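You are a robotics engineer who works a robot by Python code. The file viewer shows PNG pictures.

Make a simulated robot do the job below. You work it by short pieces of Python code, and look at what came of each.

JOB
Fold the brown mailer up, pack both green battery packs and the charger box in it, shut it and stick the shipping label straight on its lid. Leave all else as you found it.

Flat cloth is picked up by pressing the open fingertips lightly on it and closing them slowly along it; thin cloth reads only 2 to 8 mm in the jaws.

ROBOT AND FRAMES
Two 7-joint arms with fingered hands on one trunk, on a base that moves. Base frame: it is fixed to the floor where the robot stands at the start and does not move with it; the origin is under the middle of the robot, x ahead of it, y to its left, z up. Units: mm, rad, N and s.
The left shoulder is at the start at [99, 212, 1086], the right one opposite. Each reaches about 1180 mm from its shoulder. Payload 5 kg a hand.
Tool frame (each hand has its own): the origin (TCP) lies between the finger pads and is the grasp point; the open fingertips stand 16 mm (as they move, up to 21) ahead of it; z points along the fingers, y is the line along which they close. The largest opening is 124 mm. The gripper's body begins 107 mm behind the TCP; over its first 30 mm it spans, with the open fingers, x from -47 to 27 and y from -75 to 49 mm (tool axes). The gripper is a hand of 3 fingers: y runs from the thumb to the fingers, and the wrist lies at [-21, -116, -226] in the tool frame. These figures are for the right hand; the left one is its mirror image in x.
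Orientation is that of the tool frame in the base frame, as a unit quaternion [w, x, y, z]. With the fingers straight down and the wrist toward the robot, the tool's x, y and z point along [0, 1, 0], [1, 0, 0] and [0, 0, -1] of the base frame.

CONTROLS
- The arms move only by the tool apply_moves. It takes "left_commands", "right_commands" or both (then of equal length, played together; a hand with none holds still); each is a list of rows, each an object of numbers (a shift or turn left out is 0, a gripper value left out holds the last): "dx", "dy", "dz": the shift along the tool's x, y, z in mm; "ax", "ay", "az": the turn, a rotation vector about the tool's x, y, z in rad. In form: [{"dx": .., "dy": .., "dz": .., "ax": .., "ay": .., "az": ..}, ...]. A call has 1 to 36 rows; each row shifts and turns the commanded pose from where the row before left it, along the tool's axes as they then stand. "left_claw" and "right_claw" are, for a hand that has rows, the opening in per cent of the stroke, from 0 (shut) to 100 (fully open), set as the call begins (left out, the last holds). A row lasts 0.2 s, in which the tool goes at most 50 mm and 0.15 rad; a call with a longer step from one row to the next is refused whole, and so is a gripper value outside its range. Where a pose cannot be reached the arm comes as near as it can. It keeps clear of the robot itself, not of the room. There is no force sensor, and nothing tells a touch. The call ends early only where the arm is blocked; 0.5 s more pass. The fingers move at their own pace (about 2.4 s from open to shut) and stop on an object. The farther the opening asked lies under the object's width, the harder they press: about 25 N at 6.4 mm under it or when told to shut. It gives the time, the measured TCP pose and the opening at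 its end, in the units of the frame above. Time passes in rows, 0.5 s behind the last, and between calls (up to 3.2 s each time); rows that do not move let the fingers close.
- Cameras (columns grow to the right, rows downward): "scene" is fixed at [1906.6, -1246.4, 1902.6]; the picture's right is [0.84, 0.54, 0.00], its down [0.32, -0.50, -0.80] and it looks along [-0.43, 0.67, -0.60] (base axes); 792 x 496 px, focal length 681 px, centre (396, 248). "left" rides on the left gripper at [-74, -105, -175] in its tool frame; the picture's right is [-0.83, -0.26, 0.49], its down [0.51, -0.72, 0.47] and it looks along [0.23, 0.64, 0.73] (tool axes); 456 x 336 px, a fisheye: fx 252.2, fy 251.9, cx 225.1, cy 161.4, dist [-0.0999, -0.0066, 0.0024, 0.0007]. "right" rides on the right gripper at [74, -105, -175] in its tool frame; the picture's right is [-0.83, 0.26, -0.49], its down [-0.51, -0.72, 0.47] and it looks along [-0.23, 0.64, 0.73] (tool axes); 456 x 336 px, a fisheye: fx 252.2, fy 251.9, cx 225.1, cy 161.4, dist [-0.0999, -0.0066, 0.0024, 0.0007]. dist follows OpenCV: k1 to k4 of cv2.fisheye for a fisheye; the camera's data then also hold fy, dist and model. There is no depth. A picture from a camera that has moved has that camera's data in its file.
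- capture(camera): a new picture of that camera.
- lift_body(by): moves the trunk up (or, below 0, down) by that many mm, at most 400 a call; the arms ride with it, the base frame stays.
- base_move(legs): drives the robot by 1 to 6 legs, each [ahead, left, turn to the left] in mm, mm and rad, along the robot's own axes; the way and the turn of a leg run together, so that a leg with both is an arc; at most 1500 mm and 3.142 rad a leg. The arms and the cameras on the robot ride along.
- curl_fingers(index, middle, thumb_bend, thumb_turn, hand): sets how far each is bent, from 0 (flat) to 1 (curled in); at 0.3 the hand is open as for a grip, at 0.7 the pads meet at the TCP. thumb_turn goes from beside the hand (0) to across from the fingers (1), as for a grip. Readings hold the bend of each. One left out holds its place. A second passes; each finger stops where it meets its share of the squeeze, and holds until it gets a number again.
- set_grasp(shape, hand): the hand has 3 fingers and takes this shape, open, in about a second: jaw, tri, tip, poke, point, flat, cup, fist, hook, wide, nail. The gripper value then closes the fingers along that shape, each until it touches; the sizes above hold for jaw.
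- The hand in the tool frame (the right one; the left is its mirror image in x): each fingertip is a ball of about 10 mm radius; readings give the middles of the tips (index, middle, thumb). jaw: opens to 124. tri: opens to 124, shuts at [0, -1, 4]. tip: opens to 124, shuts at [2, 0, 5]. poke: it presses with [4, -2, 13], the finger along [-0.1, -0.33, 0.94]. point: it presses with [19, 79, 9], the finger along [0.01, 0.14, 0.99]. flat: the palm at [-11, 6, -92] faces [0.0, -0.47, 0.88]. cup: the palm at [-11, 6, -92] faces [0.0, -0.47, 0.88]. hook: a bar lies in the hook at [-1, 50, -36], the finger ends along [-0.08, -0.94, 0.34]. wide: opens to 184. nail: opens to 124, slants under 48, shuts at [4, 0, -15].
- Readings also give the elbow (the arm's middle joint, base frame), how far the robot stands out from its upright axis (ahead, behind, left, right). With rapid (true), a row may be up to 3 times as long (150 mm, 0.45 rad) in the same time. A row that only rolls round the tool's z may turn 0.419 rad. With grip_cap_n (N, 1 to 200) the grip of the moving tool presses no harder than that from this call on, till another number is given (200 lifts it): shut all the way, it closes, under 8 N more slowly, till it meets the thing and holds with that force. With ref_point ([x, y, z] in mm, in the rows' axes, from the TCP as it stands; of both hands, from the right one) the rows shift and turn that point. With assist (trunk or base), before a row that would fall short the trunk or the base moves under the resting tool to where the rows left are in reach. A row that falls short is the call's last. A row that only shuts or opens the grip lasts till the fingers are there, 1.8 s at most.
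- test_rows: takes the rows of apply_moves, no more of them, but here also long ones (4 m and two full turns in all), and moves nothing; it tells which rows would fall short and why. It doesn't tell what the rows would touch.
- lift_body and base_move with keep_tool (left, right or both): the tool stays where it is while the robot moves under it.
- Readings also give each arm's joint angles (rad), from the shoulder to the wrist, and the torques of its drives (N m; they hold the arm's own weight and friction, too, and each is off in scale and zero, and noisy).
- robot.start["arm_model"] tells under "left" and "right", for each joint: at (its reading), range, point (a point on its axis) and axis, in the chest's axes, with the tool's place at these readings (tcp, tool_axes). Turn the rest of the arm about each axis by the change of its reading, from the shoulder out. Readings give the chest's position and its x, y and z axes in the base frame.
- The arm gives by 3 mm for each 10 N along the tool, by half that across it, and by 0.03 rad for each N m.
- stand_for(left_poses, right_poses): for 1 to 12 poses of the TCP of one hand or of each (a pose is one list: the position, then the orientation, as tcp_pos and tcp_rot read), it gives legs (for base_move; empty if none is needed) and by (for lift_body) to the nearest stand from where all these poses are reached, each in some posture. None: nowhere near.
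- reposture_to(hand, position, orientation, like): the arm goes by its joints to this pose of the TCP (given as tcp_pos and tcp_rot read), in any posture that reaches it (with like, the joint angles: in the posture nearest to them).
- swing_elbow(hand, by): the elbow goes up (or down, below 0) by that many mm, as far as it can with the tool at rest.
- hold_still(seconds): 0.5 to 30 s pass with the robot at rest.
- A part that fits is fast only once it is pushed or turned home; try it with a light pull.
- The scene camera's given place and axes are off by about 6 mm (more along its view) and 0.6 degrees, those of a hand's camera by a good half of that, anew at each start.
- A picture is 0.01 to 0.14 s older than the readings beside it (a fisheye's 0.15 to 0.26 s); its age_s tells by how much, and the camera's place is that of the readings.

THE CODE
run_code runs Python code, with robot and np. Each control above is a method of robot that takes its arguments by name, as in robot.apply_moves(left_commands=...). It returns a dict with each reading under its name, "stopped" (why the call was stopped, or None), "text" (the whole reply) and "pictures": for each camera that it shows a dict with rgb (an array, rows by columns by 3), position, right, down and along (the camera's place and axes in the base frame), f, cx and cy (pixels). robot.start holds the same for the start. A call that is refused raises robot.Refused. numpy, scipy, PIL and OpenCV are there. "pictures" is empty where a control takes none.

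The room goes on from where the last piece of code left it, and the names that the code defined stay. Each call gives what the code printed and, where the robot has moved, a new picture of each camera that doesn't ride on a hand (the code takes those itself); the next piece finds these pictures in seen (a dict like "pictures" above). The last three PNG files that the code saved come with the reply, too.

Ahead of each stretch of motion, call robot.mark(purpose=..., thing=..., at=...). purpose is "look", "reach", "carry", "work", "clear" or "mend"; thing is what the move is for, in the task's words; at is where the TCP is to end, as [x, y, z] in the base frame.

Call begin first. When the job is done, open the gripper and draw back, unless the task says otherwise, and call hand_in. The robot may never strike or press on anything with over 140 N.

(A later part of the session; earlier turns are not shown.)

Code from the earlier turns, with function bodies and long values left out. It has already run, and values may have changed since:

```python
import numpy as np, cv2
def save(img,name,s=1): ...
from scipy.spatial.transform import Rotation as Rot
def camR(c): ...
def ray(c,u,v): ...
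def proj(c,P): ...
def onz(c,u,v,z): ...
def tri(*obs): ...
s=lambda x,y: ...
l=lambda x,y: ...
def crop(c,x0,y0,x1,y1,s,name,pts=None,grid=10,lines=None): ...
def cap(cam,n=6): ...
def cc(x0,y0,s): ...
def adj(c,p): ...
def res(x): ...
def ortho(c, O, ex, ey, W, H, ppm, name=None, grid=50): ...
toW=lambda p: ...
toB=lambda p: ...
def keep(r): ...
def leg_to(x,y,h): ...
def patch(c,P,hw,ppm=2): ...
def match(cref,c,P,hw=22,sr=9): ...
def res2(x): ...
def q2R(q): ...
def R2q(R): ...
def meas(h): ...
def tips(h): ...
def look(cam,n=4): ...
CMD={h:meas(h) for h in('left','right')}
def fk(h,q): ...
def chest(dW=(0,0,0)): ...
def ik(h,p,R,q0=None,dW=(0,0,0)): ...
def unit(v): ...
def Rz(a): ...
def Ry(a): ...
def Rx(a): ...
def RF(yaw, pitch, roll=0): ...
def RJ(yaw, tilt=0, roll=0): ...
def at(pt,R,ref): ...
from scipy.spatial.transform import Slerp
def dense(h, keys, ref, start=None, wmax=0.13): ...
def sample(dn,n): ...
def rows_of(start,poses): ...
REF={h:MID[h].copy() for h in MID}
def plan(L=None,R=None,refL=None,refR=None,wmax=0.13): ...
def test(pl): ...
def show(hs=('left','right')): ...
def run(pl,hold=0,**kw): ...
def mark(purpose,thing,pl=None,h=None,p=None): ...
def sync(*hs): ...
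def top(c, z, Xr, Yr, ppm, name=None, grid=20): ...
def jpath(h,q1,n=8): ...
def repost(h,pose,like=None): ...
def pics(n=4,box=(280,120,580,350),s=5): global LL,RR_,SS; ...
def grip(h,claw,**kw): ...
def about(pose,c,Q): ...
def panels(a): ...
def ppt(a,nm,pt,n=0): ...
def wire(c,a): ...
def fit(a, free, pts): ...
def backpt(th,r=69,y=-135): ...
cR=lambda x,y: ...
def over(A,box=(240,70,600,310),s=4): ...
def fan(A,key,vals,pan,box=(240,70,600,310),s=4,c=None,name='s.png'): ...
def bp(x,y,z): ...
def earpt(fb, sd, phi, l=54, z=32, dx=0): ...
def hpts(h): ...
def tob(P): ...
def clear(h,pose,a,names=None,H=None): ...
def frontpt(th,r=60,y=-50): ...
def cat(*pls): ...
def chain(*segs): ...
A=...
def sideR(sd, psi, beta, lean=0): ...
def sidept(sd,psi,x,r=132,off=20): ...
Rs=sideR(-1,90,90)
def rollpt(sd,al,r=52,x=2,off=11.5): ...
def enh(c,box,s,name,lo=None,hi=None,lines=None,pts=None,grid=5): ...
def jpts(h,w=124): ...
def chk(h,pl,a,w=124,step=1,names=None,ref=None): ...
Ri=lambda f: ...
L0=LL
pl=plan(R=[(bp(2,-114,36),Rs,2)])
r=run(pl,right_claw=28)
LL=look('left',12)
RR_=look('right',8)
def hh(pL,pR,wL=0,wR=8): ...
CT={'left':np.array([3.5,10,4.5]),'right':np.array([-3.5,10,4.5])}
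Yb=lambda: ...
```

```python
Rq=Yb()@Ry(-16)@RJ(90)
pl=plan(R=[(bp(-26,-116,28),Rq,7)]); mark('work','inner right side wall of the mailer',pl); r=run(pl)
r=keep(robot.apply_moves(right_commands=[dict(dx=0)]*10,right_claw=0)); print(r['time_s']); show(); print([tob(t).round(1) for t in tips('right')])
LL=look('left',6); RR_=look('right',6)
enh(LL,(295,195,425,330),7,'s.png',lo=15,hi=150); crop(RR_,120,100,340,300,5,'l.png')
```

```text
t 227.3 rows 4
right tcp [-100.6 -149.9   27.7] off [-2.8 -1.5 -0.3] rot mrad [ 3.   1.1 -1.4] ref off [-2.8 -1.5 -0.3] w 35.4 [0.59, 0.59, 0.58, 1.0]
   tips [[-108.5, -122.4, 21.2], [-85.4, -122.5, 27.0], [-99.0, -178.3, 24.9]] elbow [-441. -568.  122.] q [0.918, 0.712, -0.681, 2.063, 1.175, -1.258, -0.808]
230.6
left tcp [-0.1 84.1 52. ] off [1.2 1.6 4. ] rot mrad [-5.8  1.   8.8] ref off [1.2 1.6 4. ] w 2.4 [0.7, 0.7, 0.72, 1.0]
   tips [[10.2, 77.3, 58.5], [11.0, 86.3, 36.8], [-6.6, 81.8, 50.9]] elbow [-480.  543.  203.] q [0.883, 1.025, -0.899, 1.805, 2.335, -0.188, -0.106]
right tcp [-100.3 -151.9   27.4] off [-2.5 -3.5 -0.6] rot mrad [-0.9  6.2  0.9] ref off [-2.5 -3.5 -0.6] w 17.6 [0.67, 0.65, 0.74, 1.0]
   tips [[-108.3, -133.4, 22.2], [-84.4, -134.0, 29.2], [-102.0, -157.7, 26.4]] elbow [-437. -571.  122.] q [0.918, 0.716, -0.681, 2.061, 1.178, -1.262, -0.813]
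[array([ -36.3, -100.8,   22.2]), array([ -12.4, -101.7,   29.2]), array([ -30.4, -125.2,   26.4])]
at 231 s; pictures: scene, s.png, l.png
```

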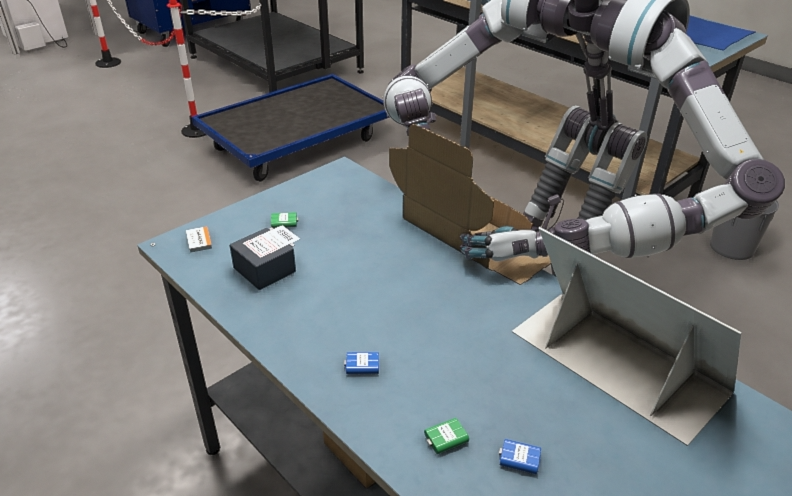

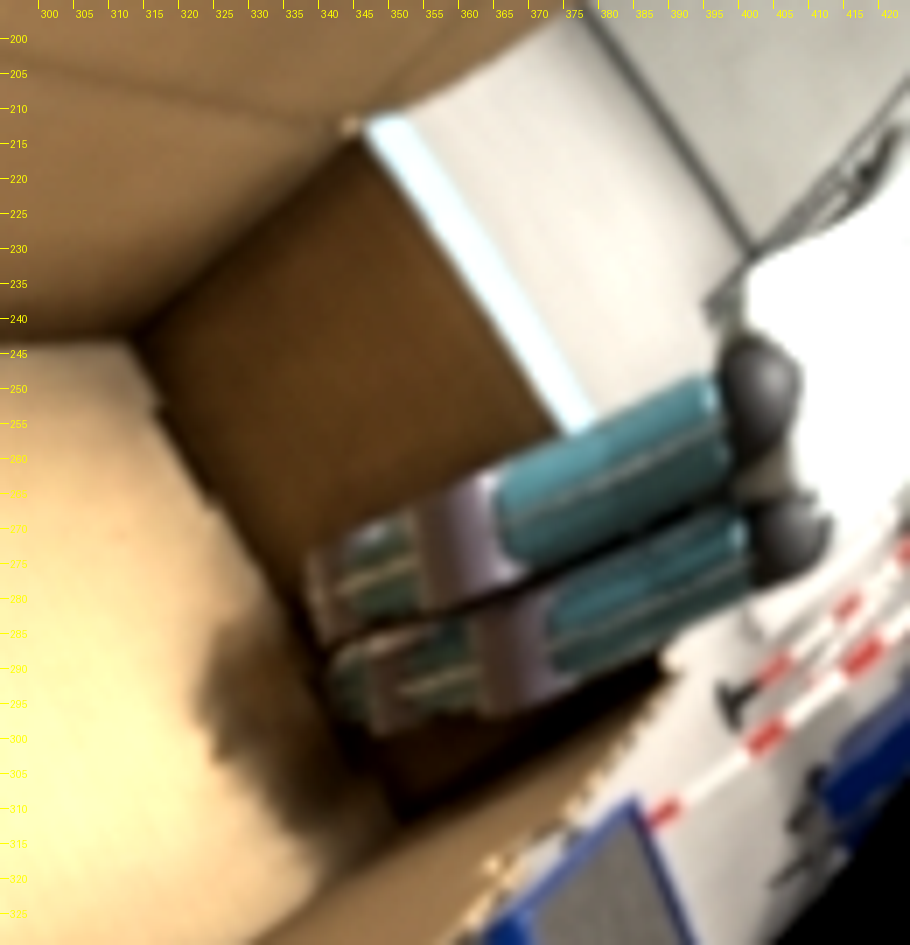

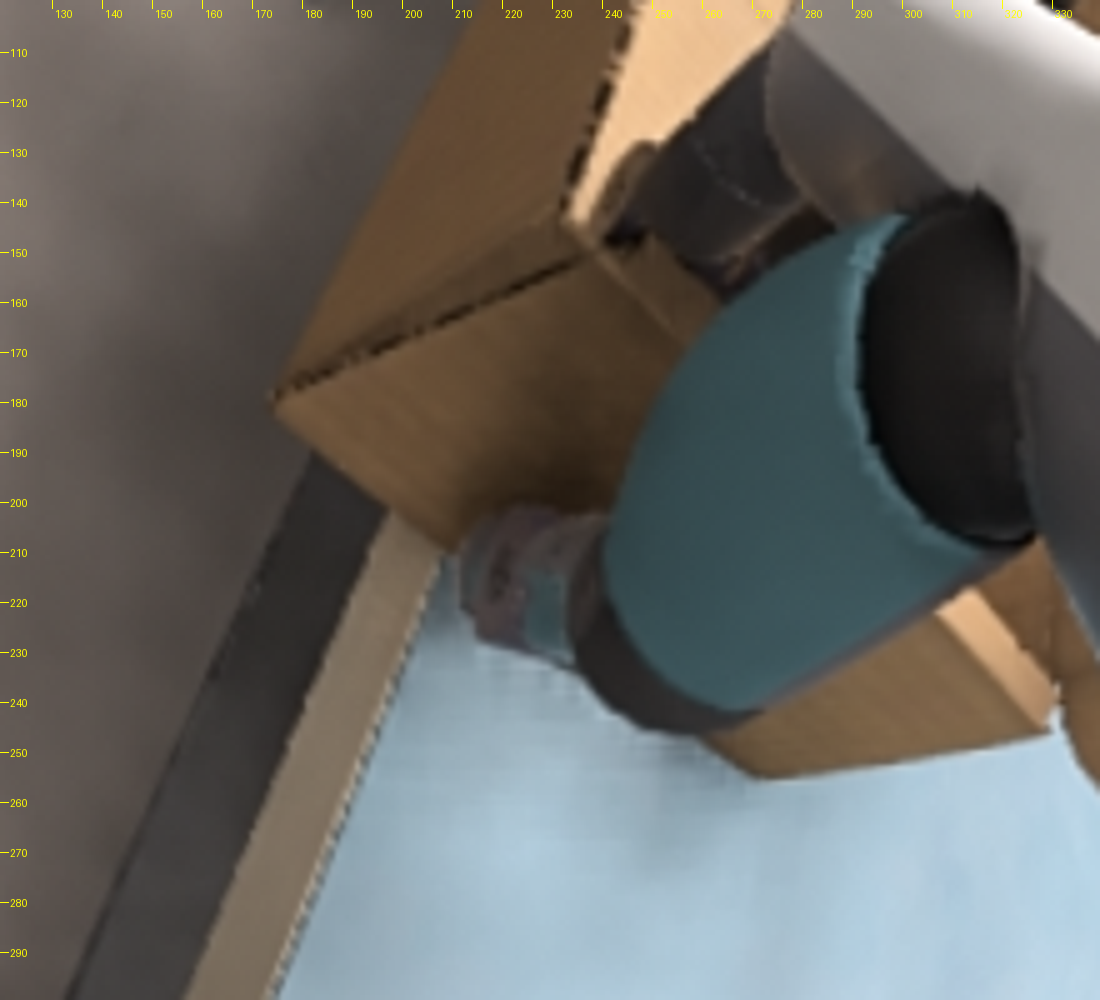

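```python
A.update(y=A['y']+4.5,IR=180)
Rl=Yb()@RJ(-75,28); R0_=CMD['left'][1]
sl=Slerp([0,1],Rot.from_matrix([R0_,Rl])); Ri=lambda f:sl(f).as_matrix()
print(tob(CMD['left'][0]))
K1=[(bp(74,120,52),R0_,4),(bp(74,165,80),R0_,30),(bp(66,190,100),Ri(0.08),35),(bp(15,180,118),Ri(0.3),45)]
pl1=plan(L=K1); chk('left',pl1,A,40)
c0=dict(CMD); CMD['left']=pl1['left'][-1]
K2=[(bp(5,80,135),Ri(0.65),48),(bp(22,-40,130),Ri(0.95),48),(bp(35,-108,112),Rl,35),(bp(35,-114,100),Rl,12)]
pl2=plan(L=K2,refL=CT['left']); chk('left',pl2,A,20,ref=CT['left']); print([hh(p,CMD['right'],10) for p in pl2['left']])
CMD.update(c0); test(cat(pl1,pl2))
```

```text
[ 73.5 109.2  48. ]
[ 74. 113.  49.] [('B', 15, 0), ('BL', 18, 0), ('lid', 20, 0)] low 26
[ 74. 116.  50.] [('B', 15, 0), ('BL', 16, 0), ('lid', 19, 0)] low 27
[ 74. 119.  52.] [('B', 15, 0), ('BL', 15, 0), ('lid', 19, 0)] low 28
[ 74. 139.  63.] [('BL', 13, 0), ('B', 18, 0), ('DL', 18, 0)] low 39
[ 74. 162.  78.] [('BL', 11, 4), ('DL', 19, 0), ('B', 35, 0)] low 54
[ 69. 186.  95.] [('BL', 16, 4), ('DL', 16, 0), ('B', 59, 0)] low 74
[ 57. 190. 107.] [('DL', 2, 0), ('BL', 25, 4), ('lid', 58, 0)] low 88
[ 39. 188. 115.] [('DL', 3, 1), ('BL', 34, 4), ('lid', 55, 0)] low 95
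[ 15. 180. 118.] [('DL', 14, 5), ('BL', 46, 4), ('lid', 57, 0)] low 96
[ 17. 156. 124.] [('DL', 10, 6), ('lid', 57, 4), ('BL', 59, 4)] low 105
[ 10. 134. 129.] [('DL', 13, 6), ('lid', 45, 5), ('tuck', 57, 2)] low 110
[  7. 110. 133.] [('DL', 20, 6), ('lid', 28, 6), ('tuck', 44, 6)] low 112
[  5.  83. 135.] [('lid', 25, 6), ('DL', 26, 6), ('tuck', 37, 6)] low 113
[  7.  53. 135.] [('lid', 27, 6), ('tuck', 34, 7), ('DL', 35, 7)] low 112
[ 12.  18. 133.] [('lid', 27, 6), ('tuck', 32, 13), ('DL', 35, 13)] low 111
[ 18. -18. 132.] [('lid', 26, 6), ('tuck', 29, 13), ('DL', 45, 15)] low 109
[ 24. -52. 129.] [('lid', 24, 6), ('tuck', 26, 13), ('DL', 49, 16)] low 106
[ 31. -84. 122.] [('lid', 19, 6), ('tuck', 21, 13), ('DR', 25, 6)] low 100
[  35. -109.  110.] [('DR', 16, 6), ('lid', 17, 6), ('tuck', 19, 13)] low 88
[  35. -114.  100.] [('DR', 16, 6), ('IR', 16, 8), ('lid', 17, 13)] low 78
[(207, 0, 6), (186, 0, 6), (162, 0, 6), (137, 0, 7), (107, 0, 7), (76, 0, 7), (48, 0, 7), (32, 0, 7), (26, 1, 13), (26, 1, 13), (28, 1, 13)]
20 rows: every row is in reach
left fingertips at the last pose, as now bent (base frame): [[1122.0, 129.0, 952.0], [1125.0, 105.0, 951.0], [1139.0, 121.0, 946.0]]
at 231 s; pictures: scene
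```

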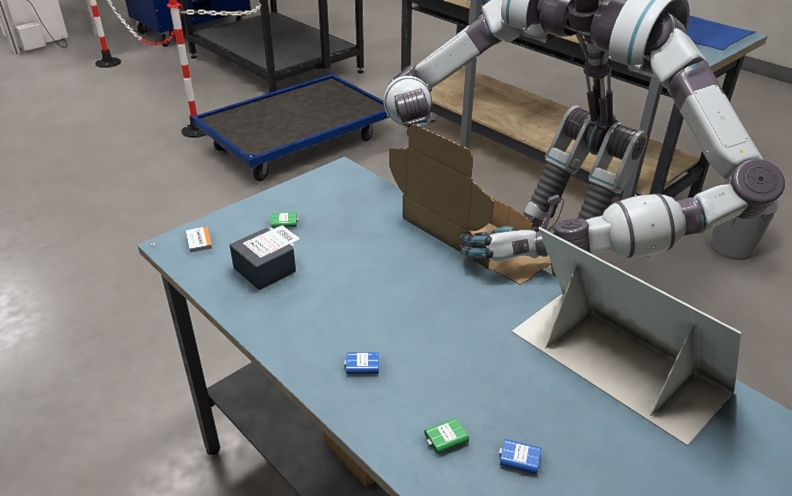

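```python
K1=[(bp(74,118,51),R0_,3),(bp(74,165,78),R0_,30),(bp(64,200,96),Ri(0.06),35),(bp(10,188,112),Ri(0.28),45)]
pl1=plan(L=K1); mark('clear','back wall of the mailer',pl1); r=run(pl1,left_claw=32)
pl2=plan(L=K2,refL=CT['left']); REF['left']=CT['left']; mark('reach','top of the right side wall',pl2); r=run(pl2,left_claw=0,grip_cap_n=200)
show(['right']); print([tob(t).round(1) for t in tips('right')],[tob(t).round(1) for t in tips('left')])
pics(); over(A)
```

```text
t 233.6 rows 9
left tcp [-66.9 162.  112.6] off [-1.1  1.5  0.6] rot mrad [-5.1 -1.   0.2] ref off [-1.1  1.5  0.6] w 39.7 [0.57, 0.57, 0.58, 1.0]
   tips [[-45.2, 146.9, 125.7], [-32.4, 158.8, 108.3], [-94.9, 166.5, 99.4]] elbow [-542.  587.  258.] q [0.672, 1.197, -0.585, 1.909, 2.459, -0.457, -0.517]
t 236.5 rows 11
left tcp [ -42.6 -130.9  100.1] off [0.5 0.6 0.8] rot mrad [-1.2 -0.3  1.6] ref off [0.6 0.6 0.8] w 0.0 [0.7, 0.72, 0.71, 1.0]
   tips [[-44.2, -139.2, 98.3], [-27.2, -130.1, 99.2], [-42.3, -126.1, 95.2]] elbow [-329.  434.  191.] q [1.243, 0.712, -1.052, 1.909, 1.464, -0.646, -0.438]
right tcp [-100.  -149.5   27.1] off [-2.2 -1.1 -0.9] rot mrad [ 3.   1.1 -1.4] ref off [-2.2 -1.1 -0.9] w 12.1 [0.66, 0.65, 0.72, 1.0]
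   tips [[-106.9, -131.9, 21.6], [-84.3, -130.1, 27.6], [-99.1, -153.8, 26.0]] elbow [-436. -571.  124.] q [0.922, 0.712, -0.679, 2.063, 1.176, -1.262, -0.808]
[array([ -35. , -103.8,   21.6]), array([ -12.4, -102.3,   27.6]), array([ -27.5, -125.9,   26. ])] [array([  27.6, -112. ,   98.3]), array([  44.8, -103.1,   99.2]), array([ 29.7, -98.9,  95.2])]
at 236 s; pictures: scene, s.png, l.png
```

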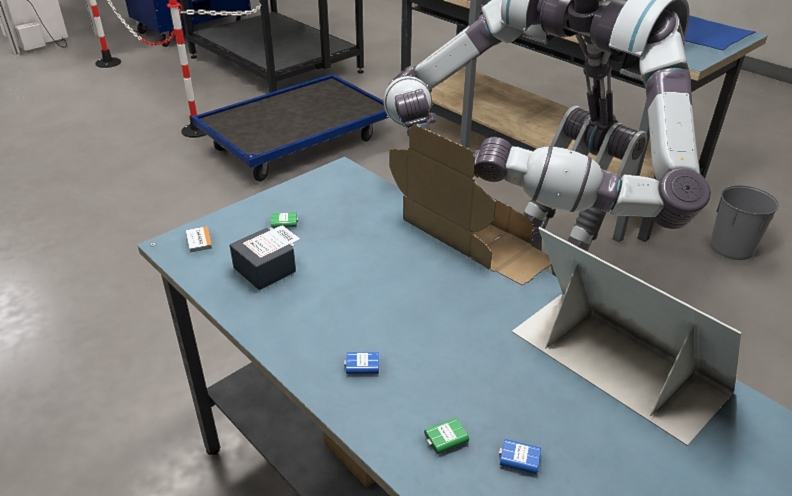

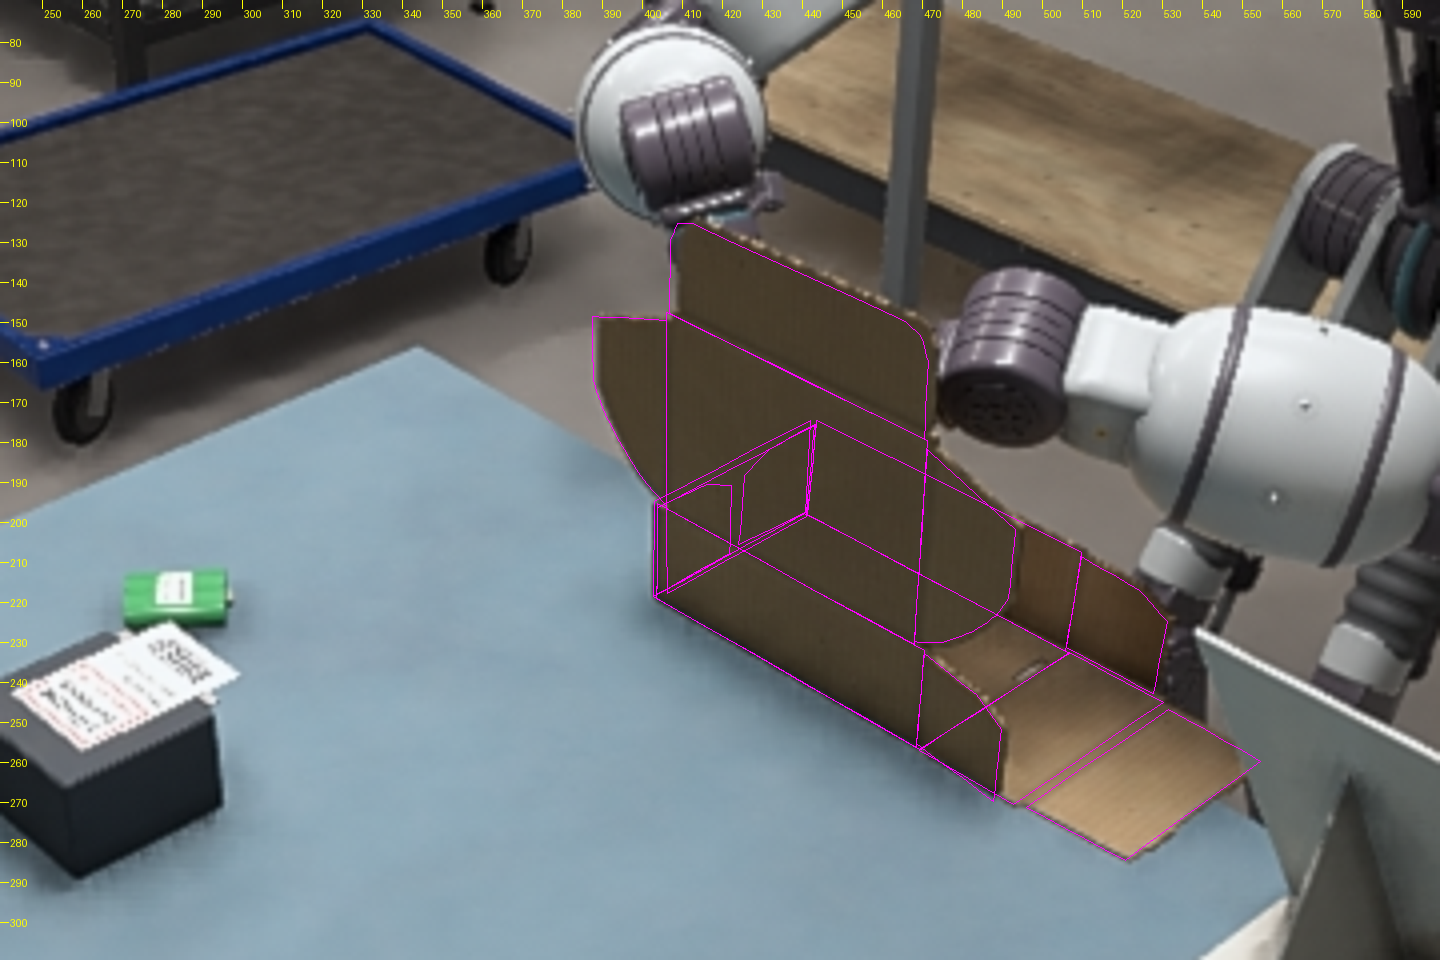

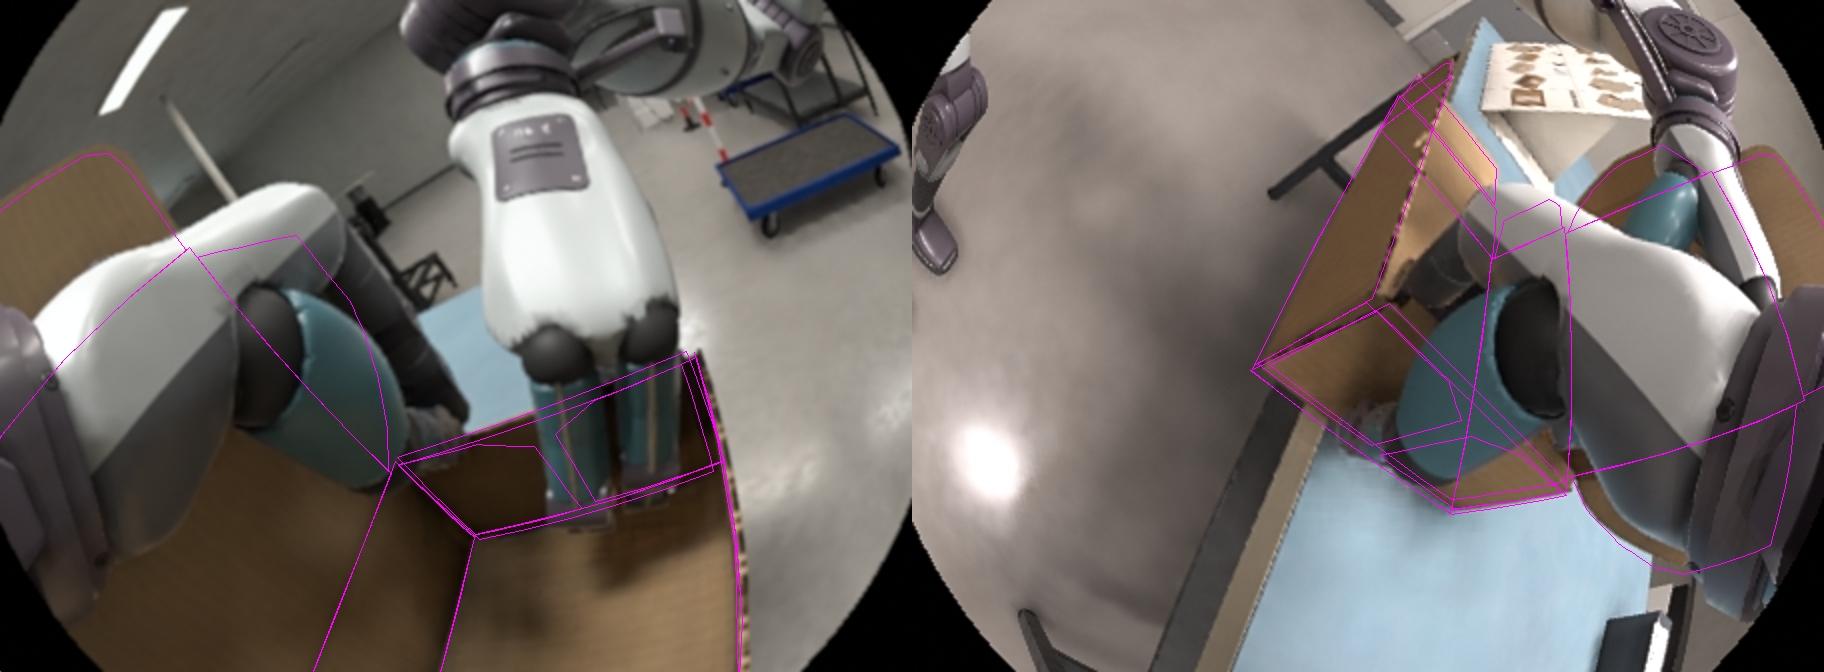

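```python
A.update(y=A['y']+2.5,B=90.5)
REF['left']=np.array([3.5,20,4.5])
pl=plan(L=[(bp(34,-115.5,96),Rl,3),(bp(34,-115.5,77),Rl,3.5)]); mark('work','top of the right side wall: press the tabs into their slots',pl); r=run(pl,left_claw=16)
show(['right']); print([tob(t).round(1) for t in tips('right')],[tob(t).round(1) for t in tips('left')])
LL=look('left',12); RR_=look('right',8)
enh(LL,(180,170,380,300),6,'s.png',lo=10,hi=110); crop(RR_,150,100,350,280,5,'l.png')
```

```text
t 239.0 rows 11
left tcp [ -46.2 -119.9   85.8] off [ 0.3  2.2 14.2] rot mrad [-17.1 -15.2   1.3] ref off [ 0.2  2.3 14.7] w 20.4 [0.63, 0.64, 0.64, 1.0]
   tips [[-47.8, -140.3, 91.2], [-25.3, -133.5, 91.9], [-50.5, -104.0, 72.6]] elbow [-346.  444.  186.] q [1.201, 0.731, -1.044, 1.909, 1.492, -0.613, -0.504]
right tcp [-101.1 -150.1   25.4] off [-3.3 -1.7 -2.6] rot mrad [ 0.   0.5 -0.6] ref off [-3.3 -1.7 -2.6] w 11.8 [0.67, 0.65, 0.72, 1.0]
   tips [[-109.4, -132.4, 19.6], [-85.5, -131.7, 25.4], [-99.3, -156.0, 23.6]] elbow [-436. -571.  124.] q [0.92, 0.71, -0.681, 2.061, 1.175, -1.26, -0.808]
[array([ -37.5, -106.8,   19.6]), array([ -13.6, -106.5,   25.4]), array([ -27.7, -130.5,   23.6])] [array([  24. , -115.5,   91.2]), array([  46.6, -109. ,   91.9]), array([ 21.8, -79.2,  72.6])]
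at 239 s; pictures: scene, s.png, l.png
```

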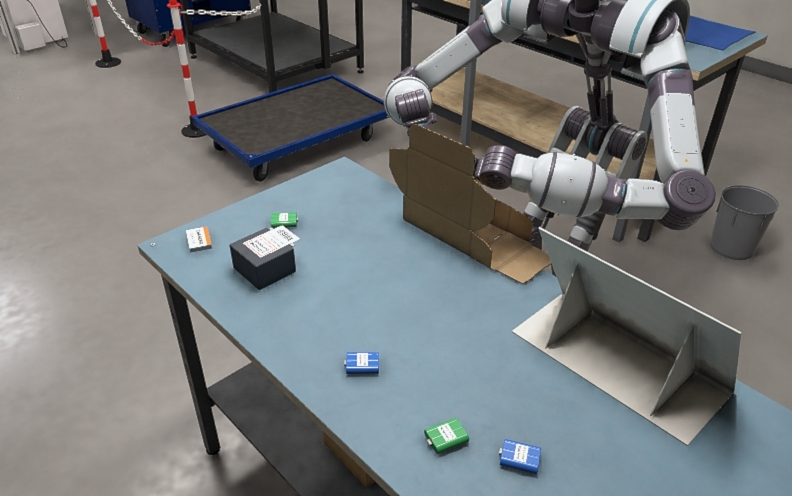

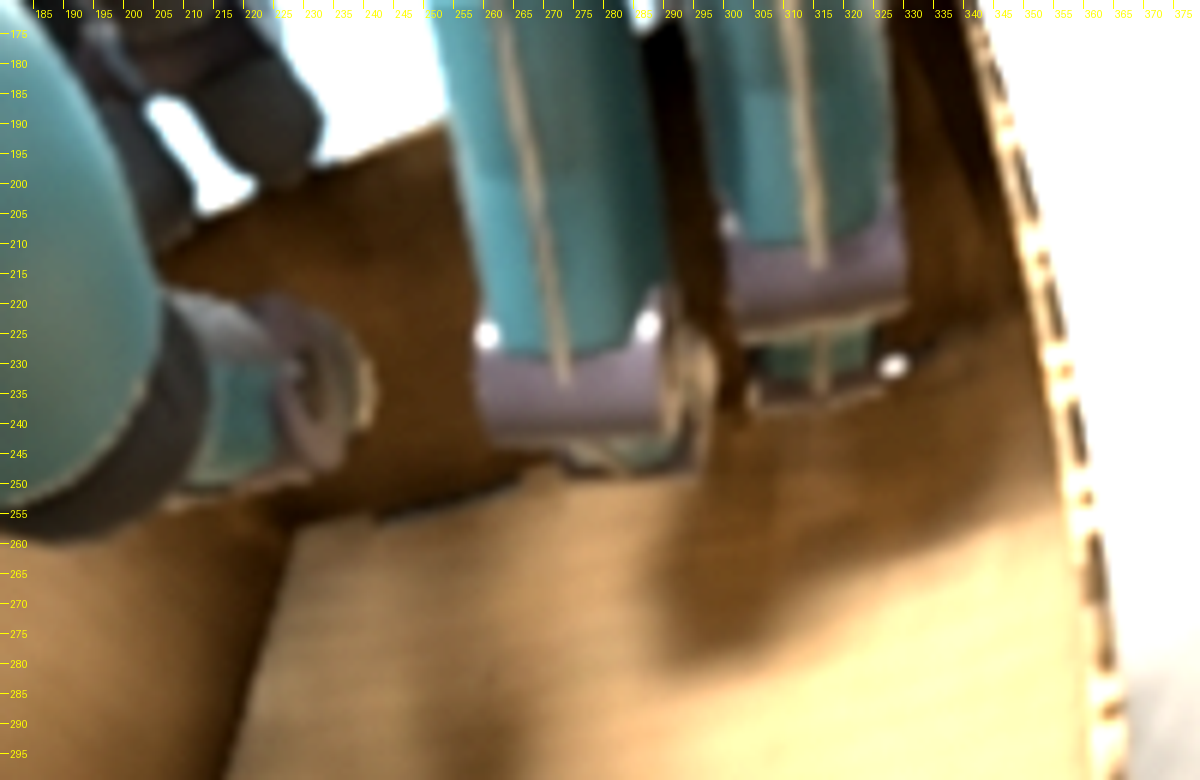

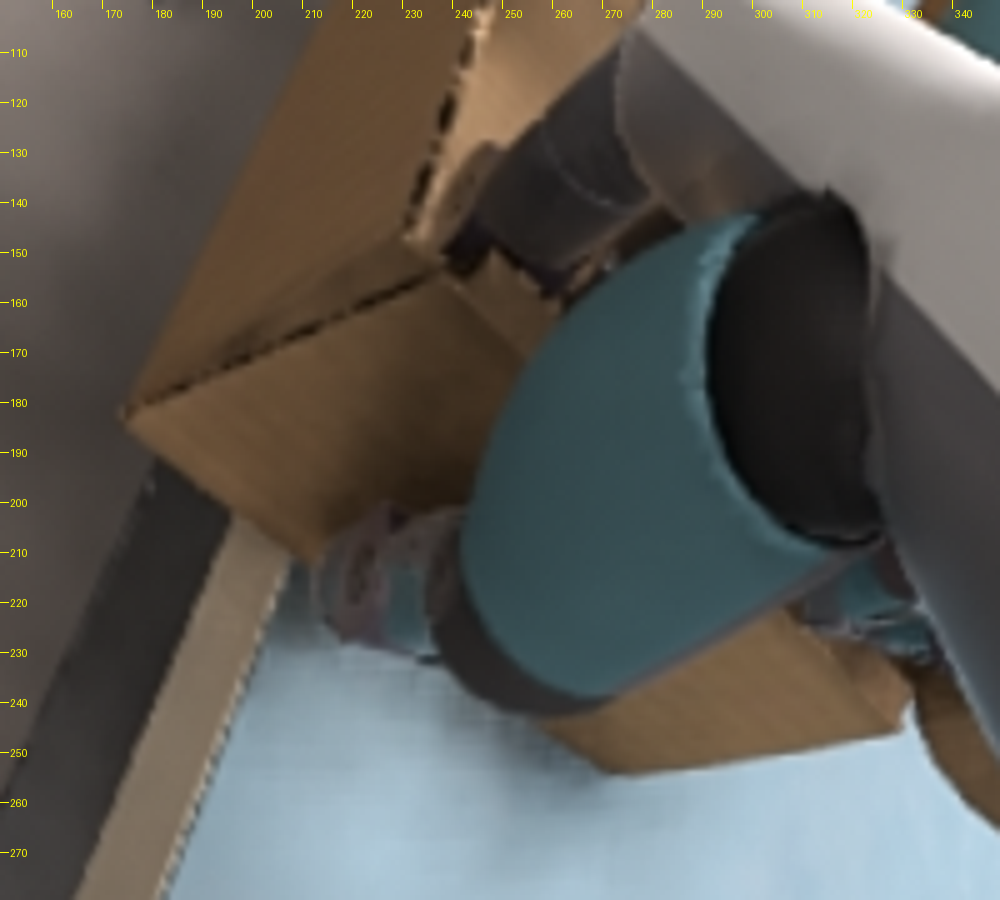

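```python
L0=LL
mark('work','right side wall of the mailer: check that its tabs hold',p=CMD['right'][0]); r=keep(robot.apply_moves(right_commands=[dict(dx=0)]*3,right_claw=32))
pl=plan(L=[(bp(34,-115,97),Rl,7)]); mark('clear','top of the right side wall',pl); r=run(pl)
show(['right']); print([tob(t).round(1) for t in tips('right')],[tob(t).round(1) for t in tips('left')])
LL=look('left',12); RR_=look('right',8); SS=look('scene',4)
enh(LL,(180,170,380,300),6,'c.png',lo=10,hi=110); over(A)
```

```text
t 243.0 rows 3
left tcp [ -45.3 -121.9   95.3] off [ 1.2 -0.3  3.7] rot mrad [-1.  -1.  -1.1] ref off [ 1.2 -0.3  3.7] w 19.1 [0.64, 0.63, 0.64, 1.0]
   tips [[-47.7, -142.1, 101.0], [-25.7, -137.0, 98.7], [-49.7, -105.8, 82.4]] elbow [-338.  443.  194.] q [1.229, 0.731, -1.054, 1.913, 1.485, -0.635, -0.466]
right tcp [ -99.2 -149.3   28.8] off [-1.4 -0.9  0.8] rot mrad [ 3.   1.1 -1.4] ref off [-1.4 -0.9  0.8] w 42.0 [0.57, 0.57, 0.56, 1.0]
   tips [[-106.1, -119.1, 22.2], [-83.0, -119.3, 28.3], [-97.8, -180.0, 25.7]] elbow [-437. -570.  122.] q [0.922, 0.71, -0.681, 2.059, 1.176, -1.262, -0.81]
[array([-34. , -93.6,  22.2]), array([-10.9, -94. ,  28.3]), array([ -26.5, -154.6,   25.7])] [array([  24. , -117.3,  101. ]), array([  46.2, -112.5,   98.7]), array([ 22.5, -81. ,  82.4])]
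at 243 s; pictures: scene, c.png, s.png, l.png
```

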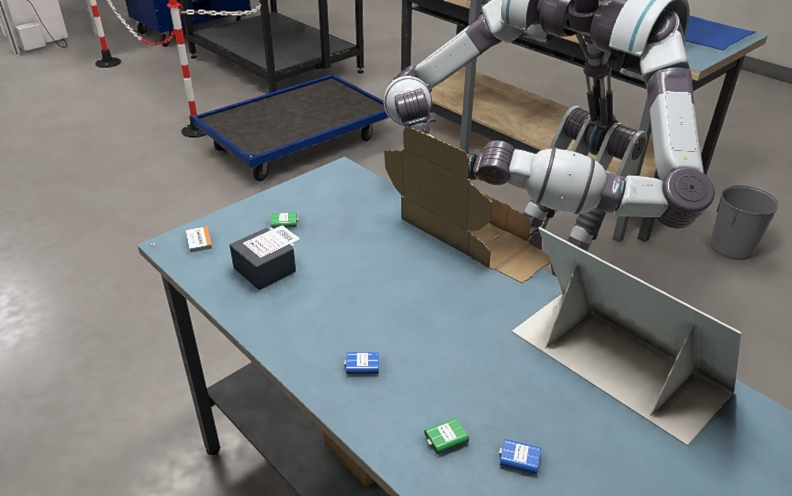

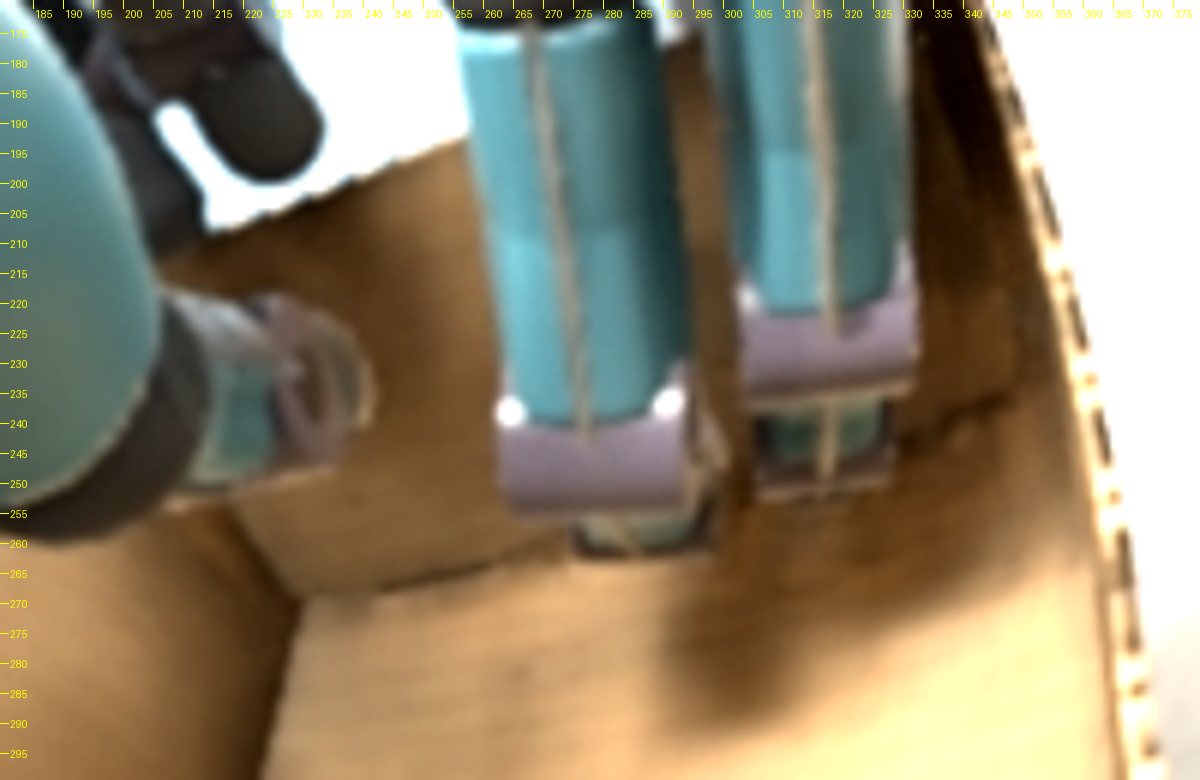

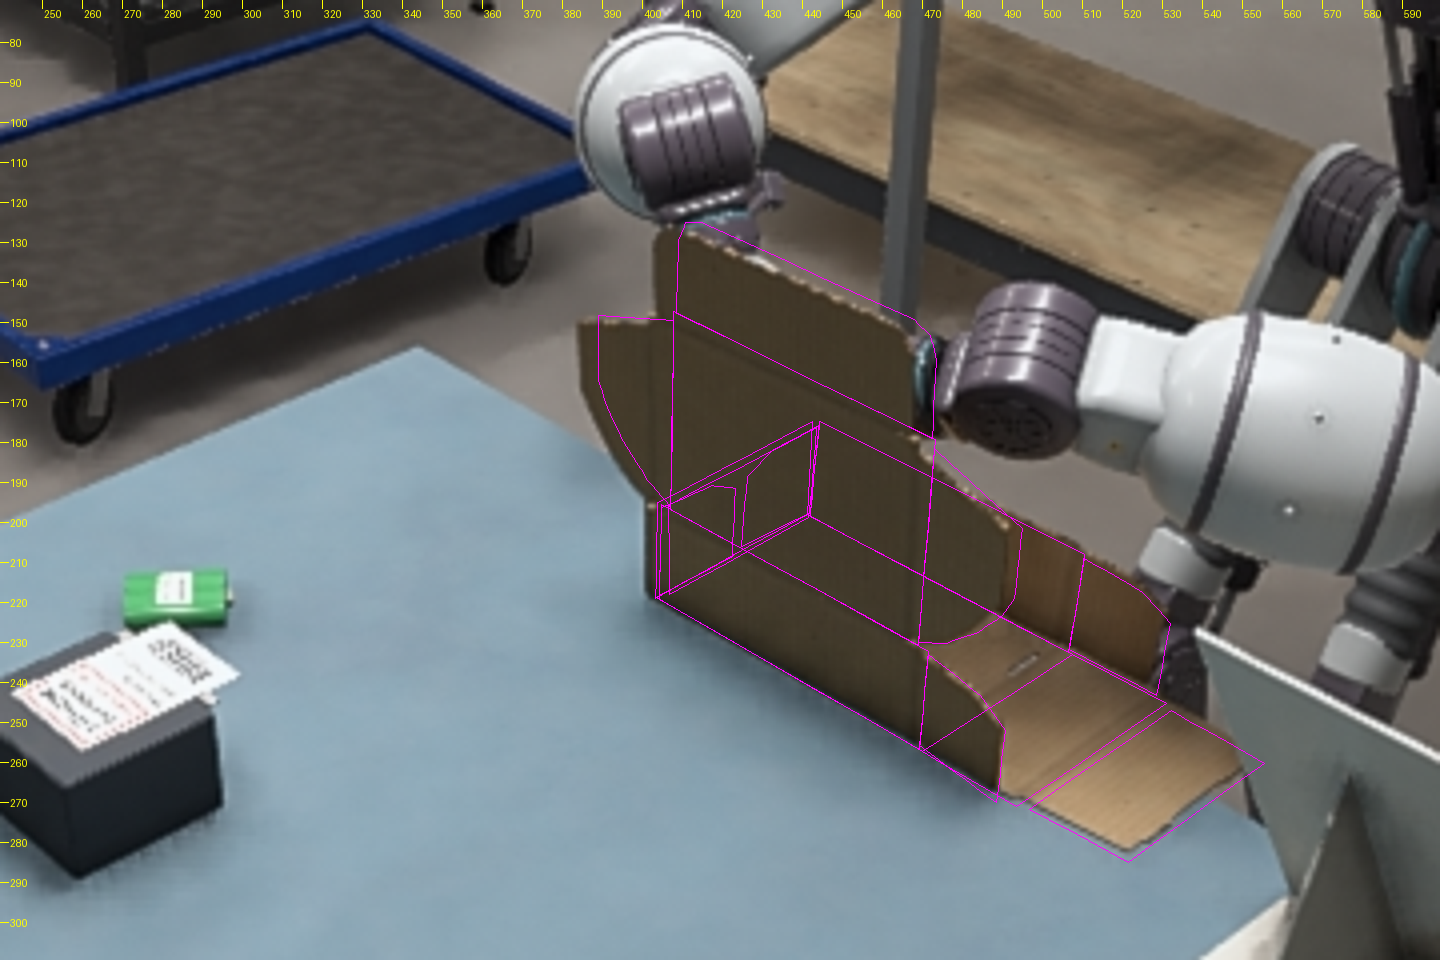

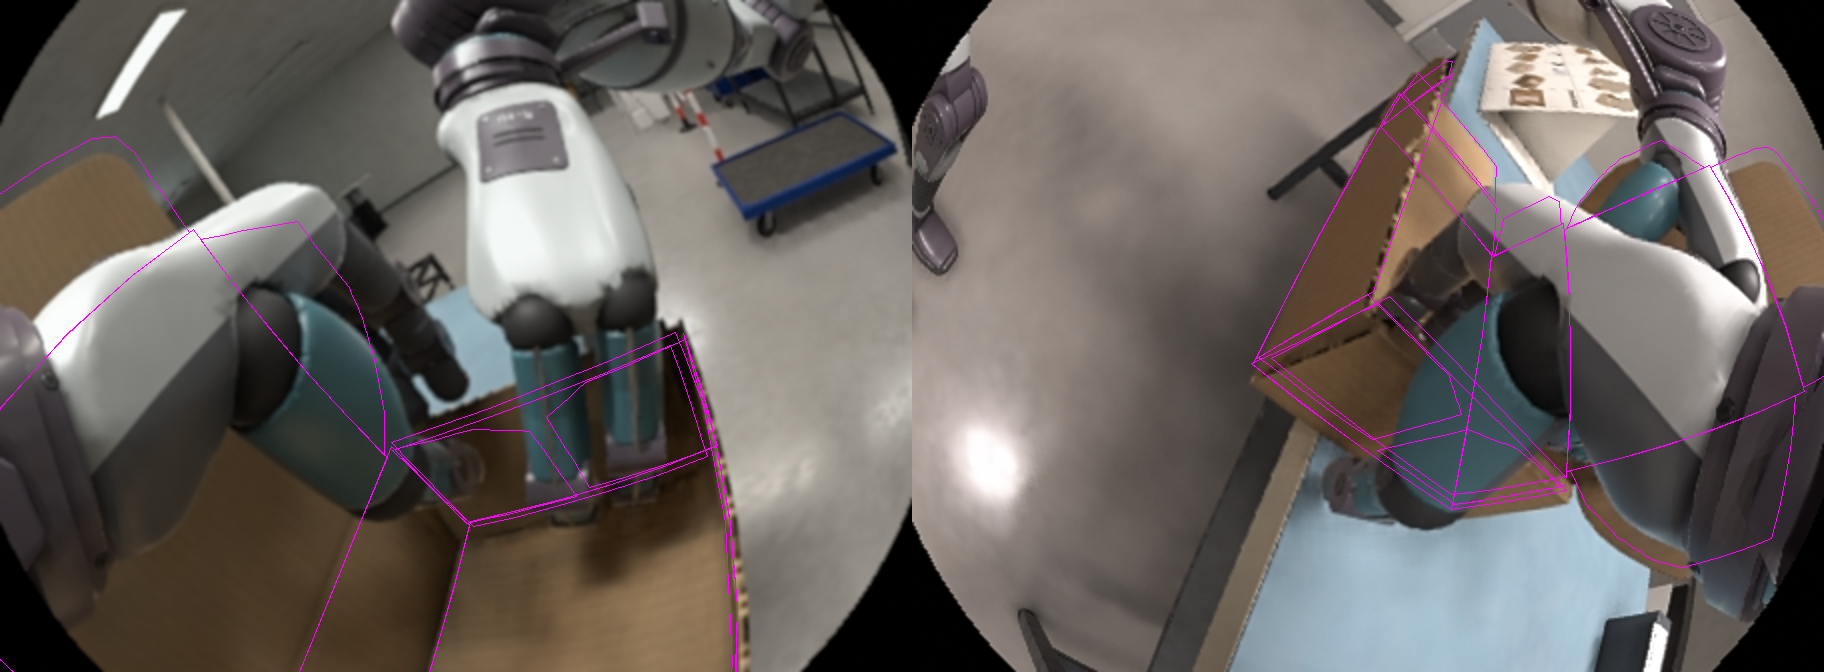

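```python
mark('mend','inner right side wall of the mailer',p=CMD['right'][0]); r=keep(robot.apply_moves(right_commands=[dict(dx=0)]*10,right_claw=0,grip_cap_n=17)); print(r['time_s'])
show(['right']); print([tob(t).round(1) for t in tips('right')])
LL=look('left',12); RR_=look('right',14); SS=look('scene',4); L1,R1=LL,RR_
enh(RR_,(215,125,275,185),16,'c.png',lo=5,hi=140); over(A)
```

```text
247.1
right tcp [-100.2 -150.3   28.3] off [-2.4 -1.9  0.3] rot mrad [-0.2  0.7  0.9] ref off [-2.4 -1.9  0.3] w 16.3 [0.66, 0.66, 0.66, 1.0]
   tips [[-107.1, -133.3, 23.2], [-83.7, -132.8, 28.9], [-99.2, -158.6, 27.1]] elbow [-436. -570.  124.] q [0.92, 0.712, -0.681, 2.065, 1.176, -1.262, -0.808]
[array([ -35.2, -107.8,   23.2]), array([ -11.8, -107.5,   28.9]), array([ -27.7, -133.1,   27.1])]
at 247 s; pictures: scene, c.png, s.png, l.png
```

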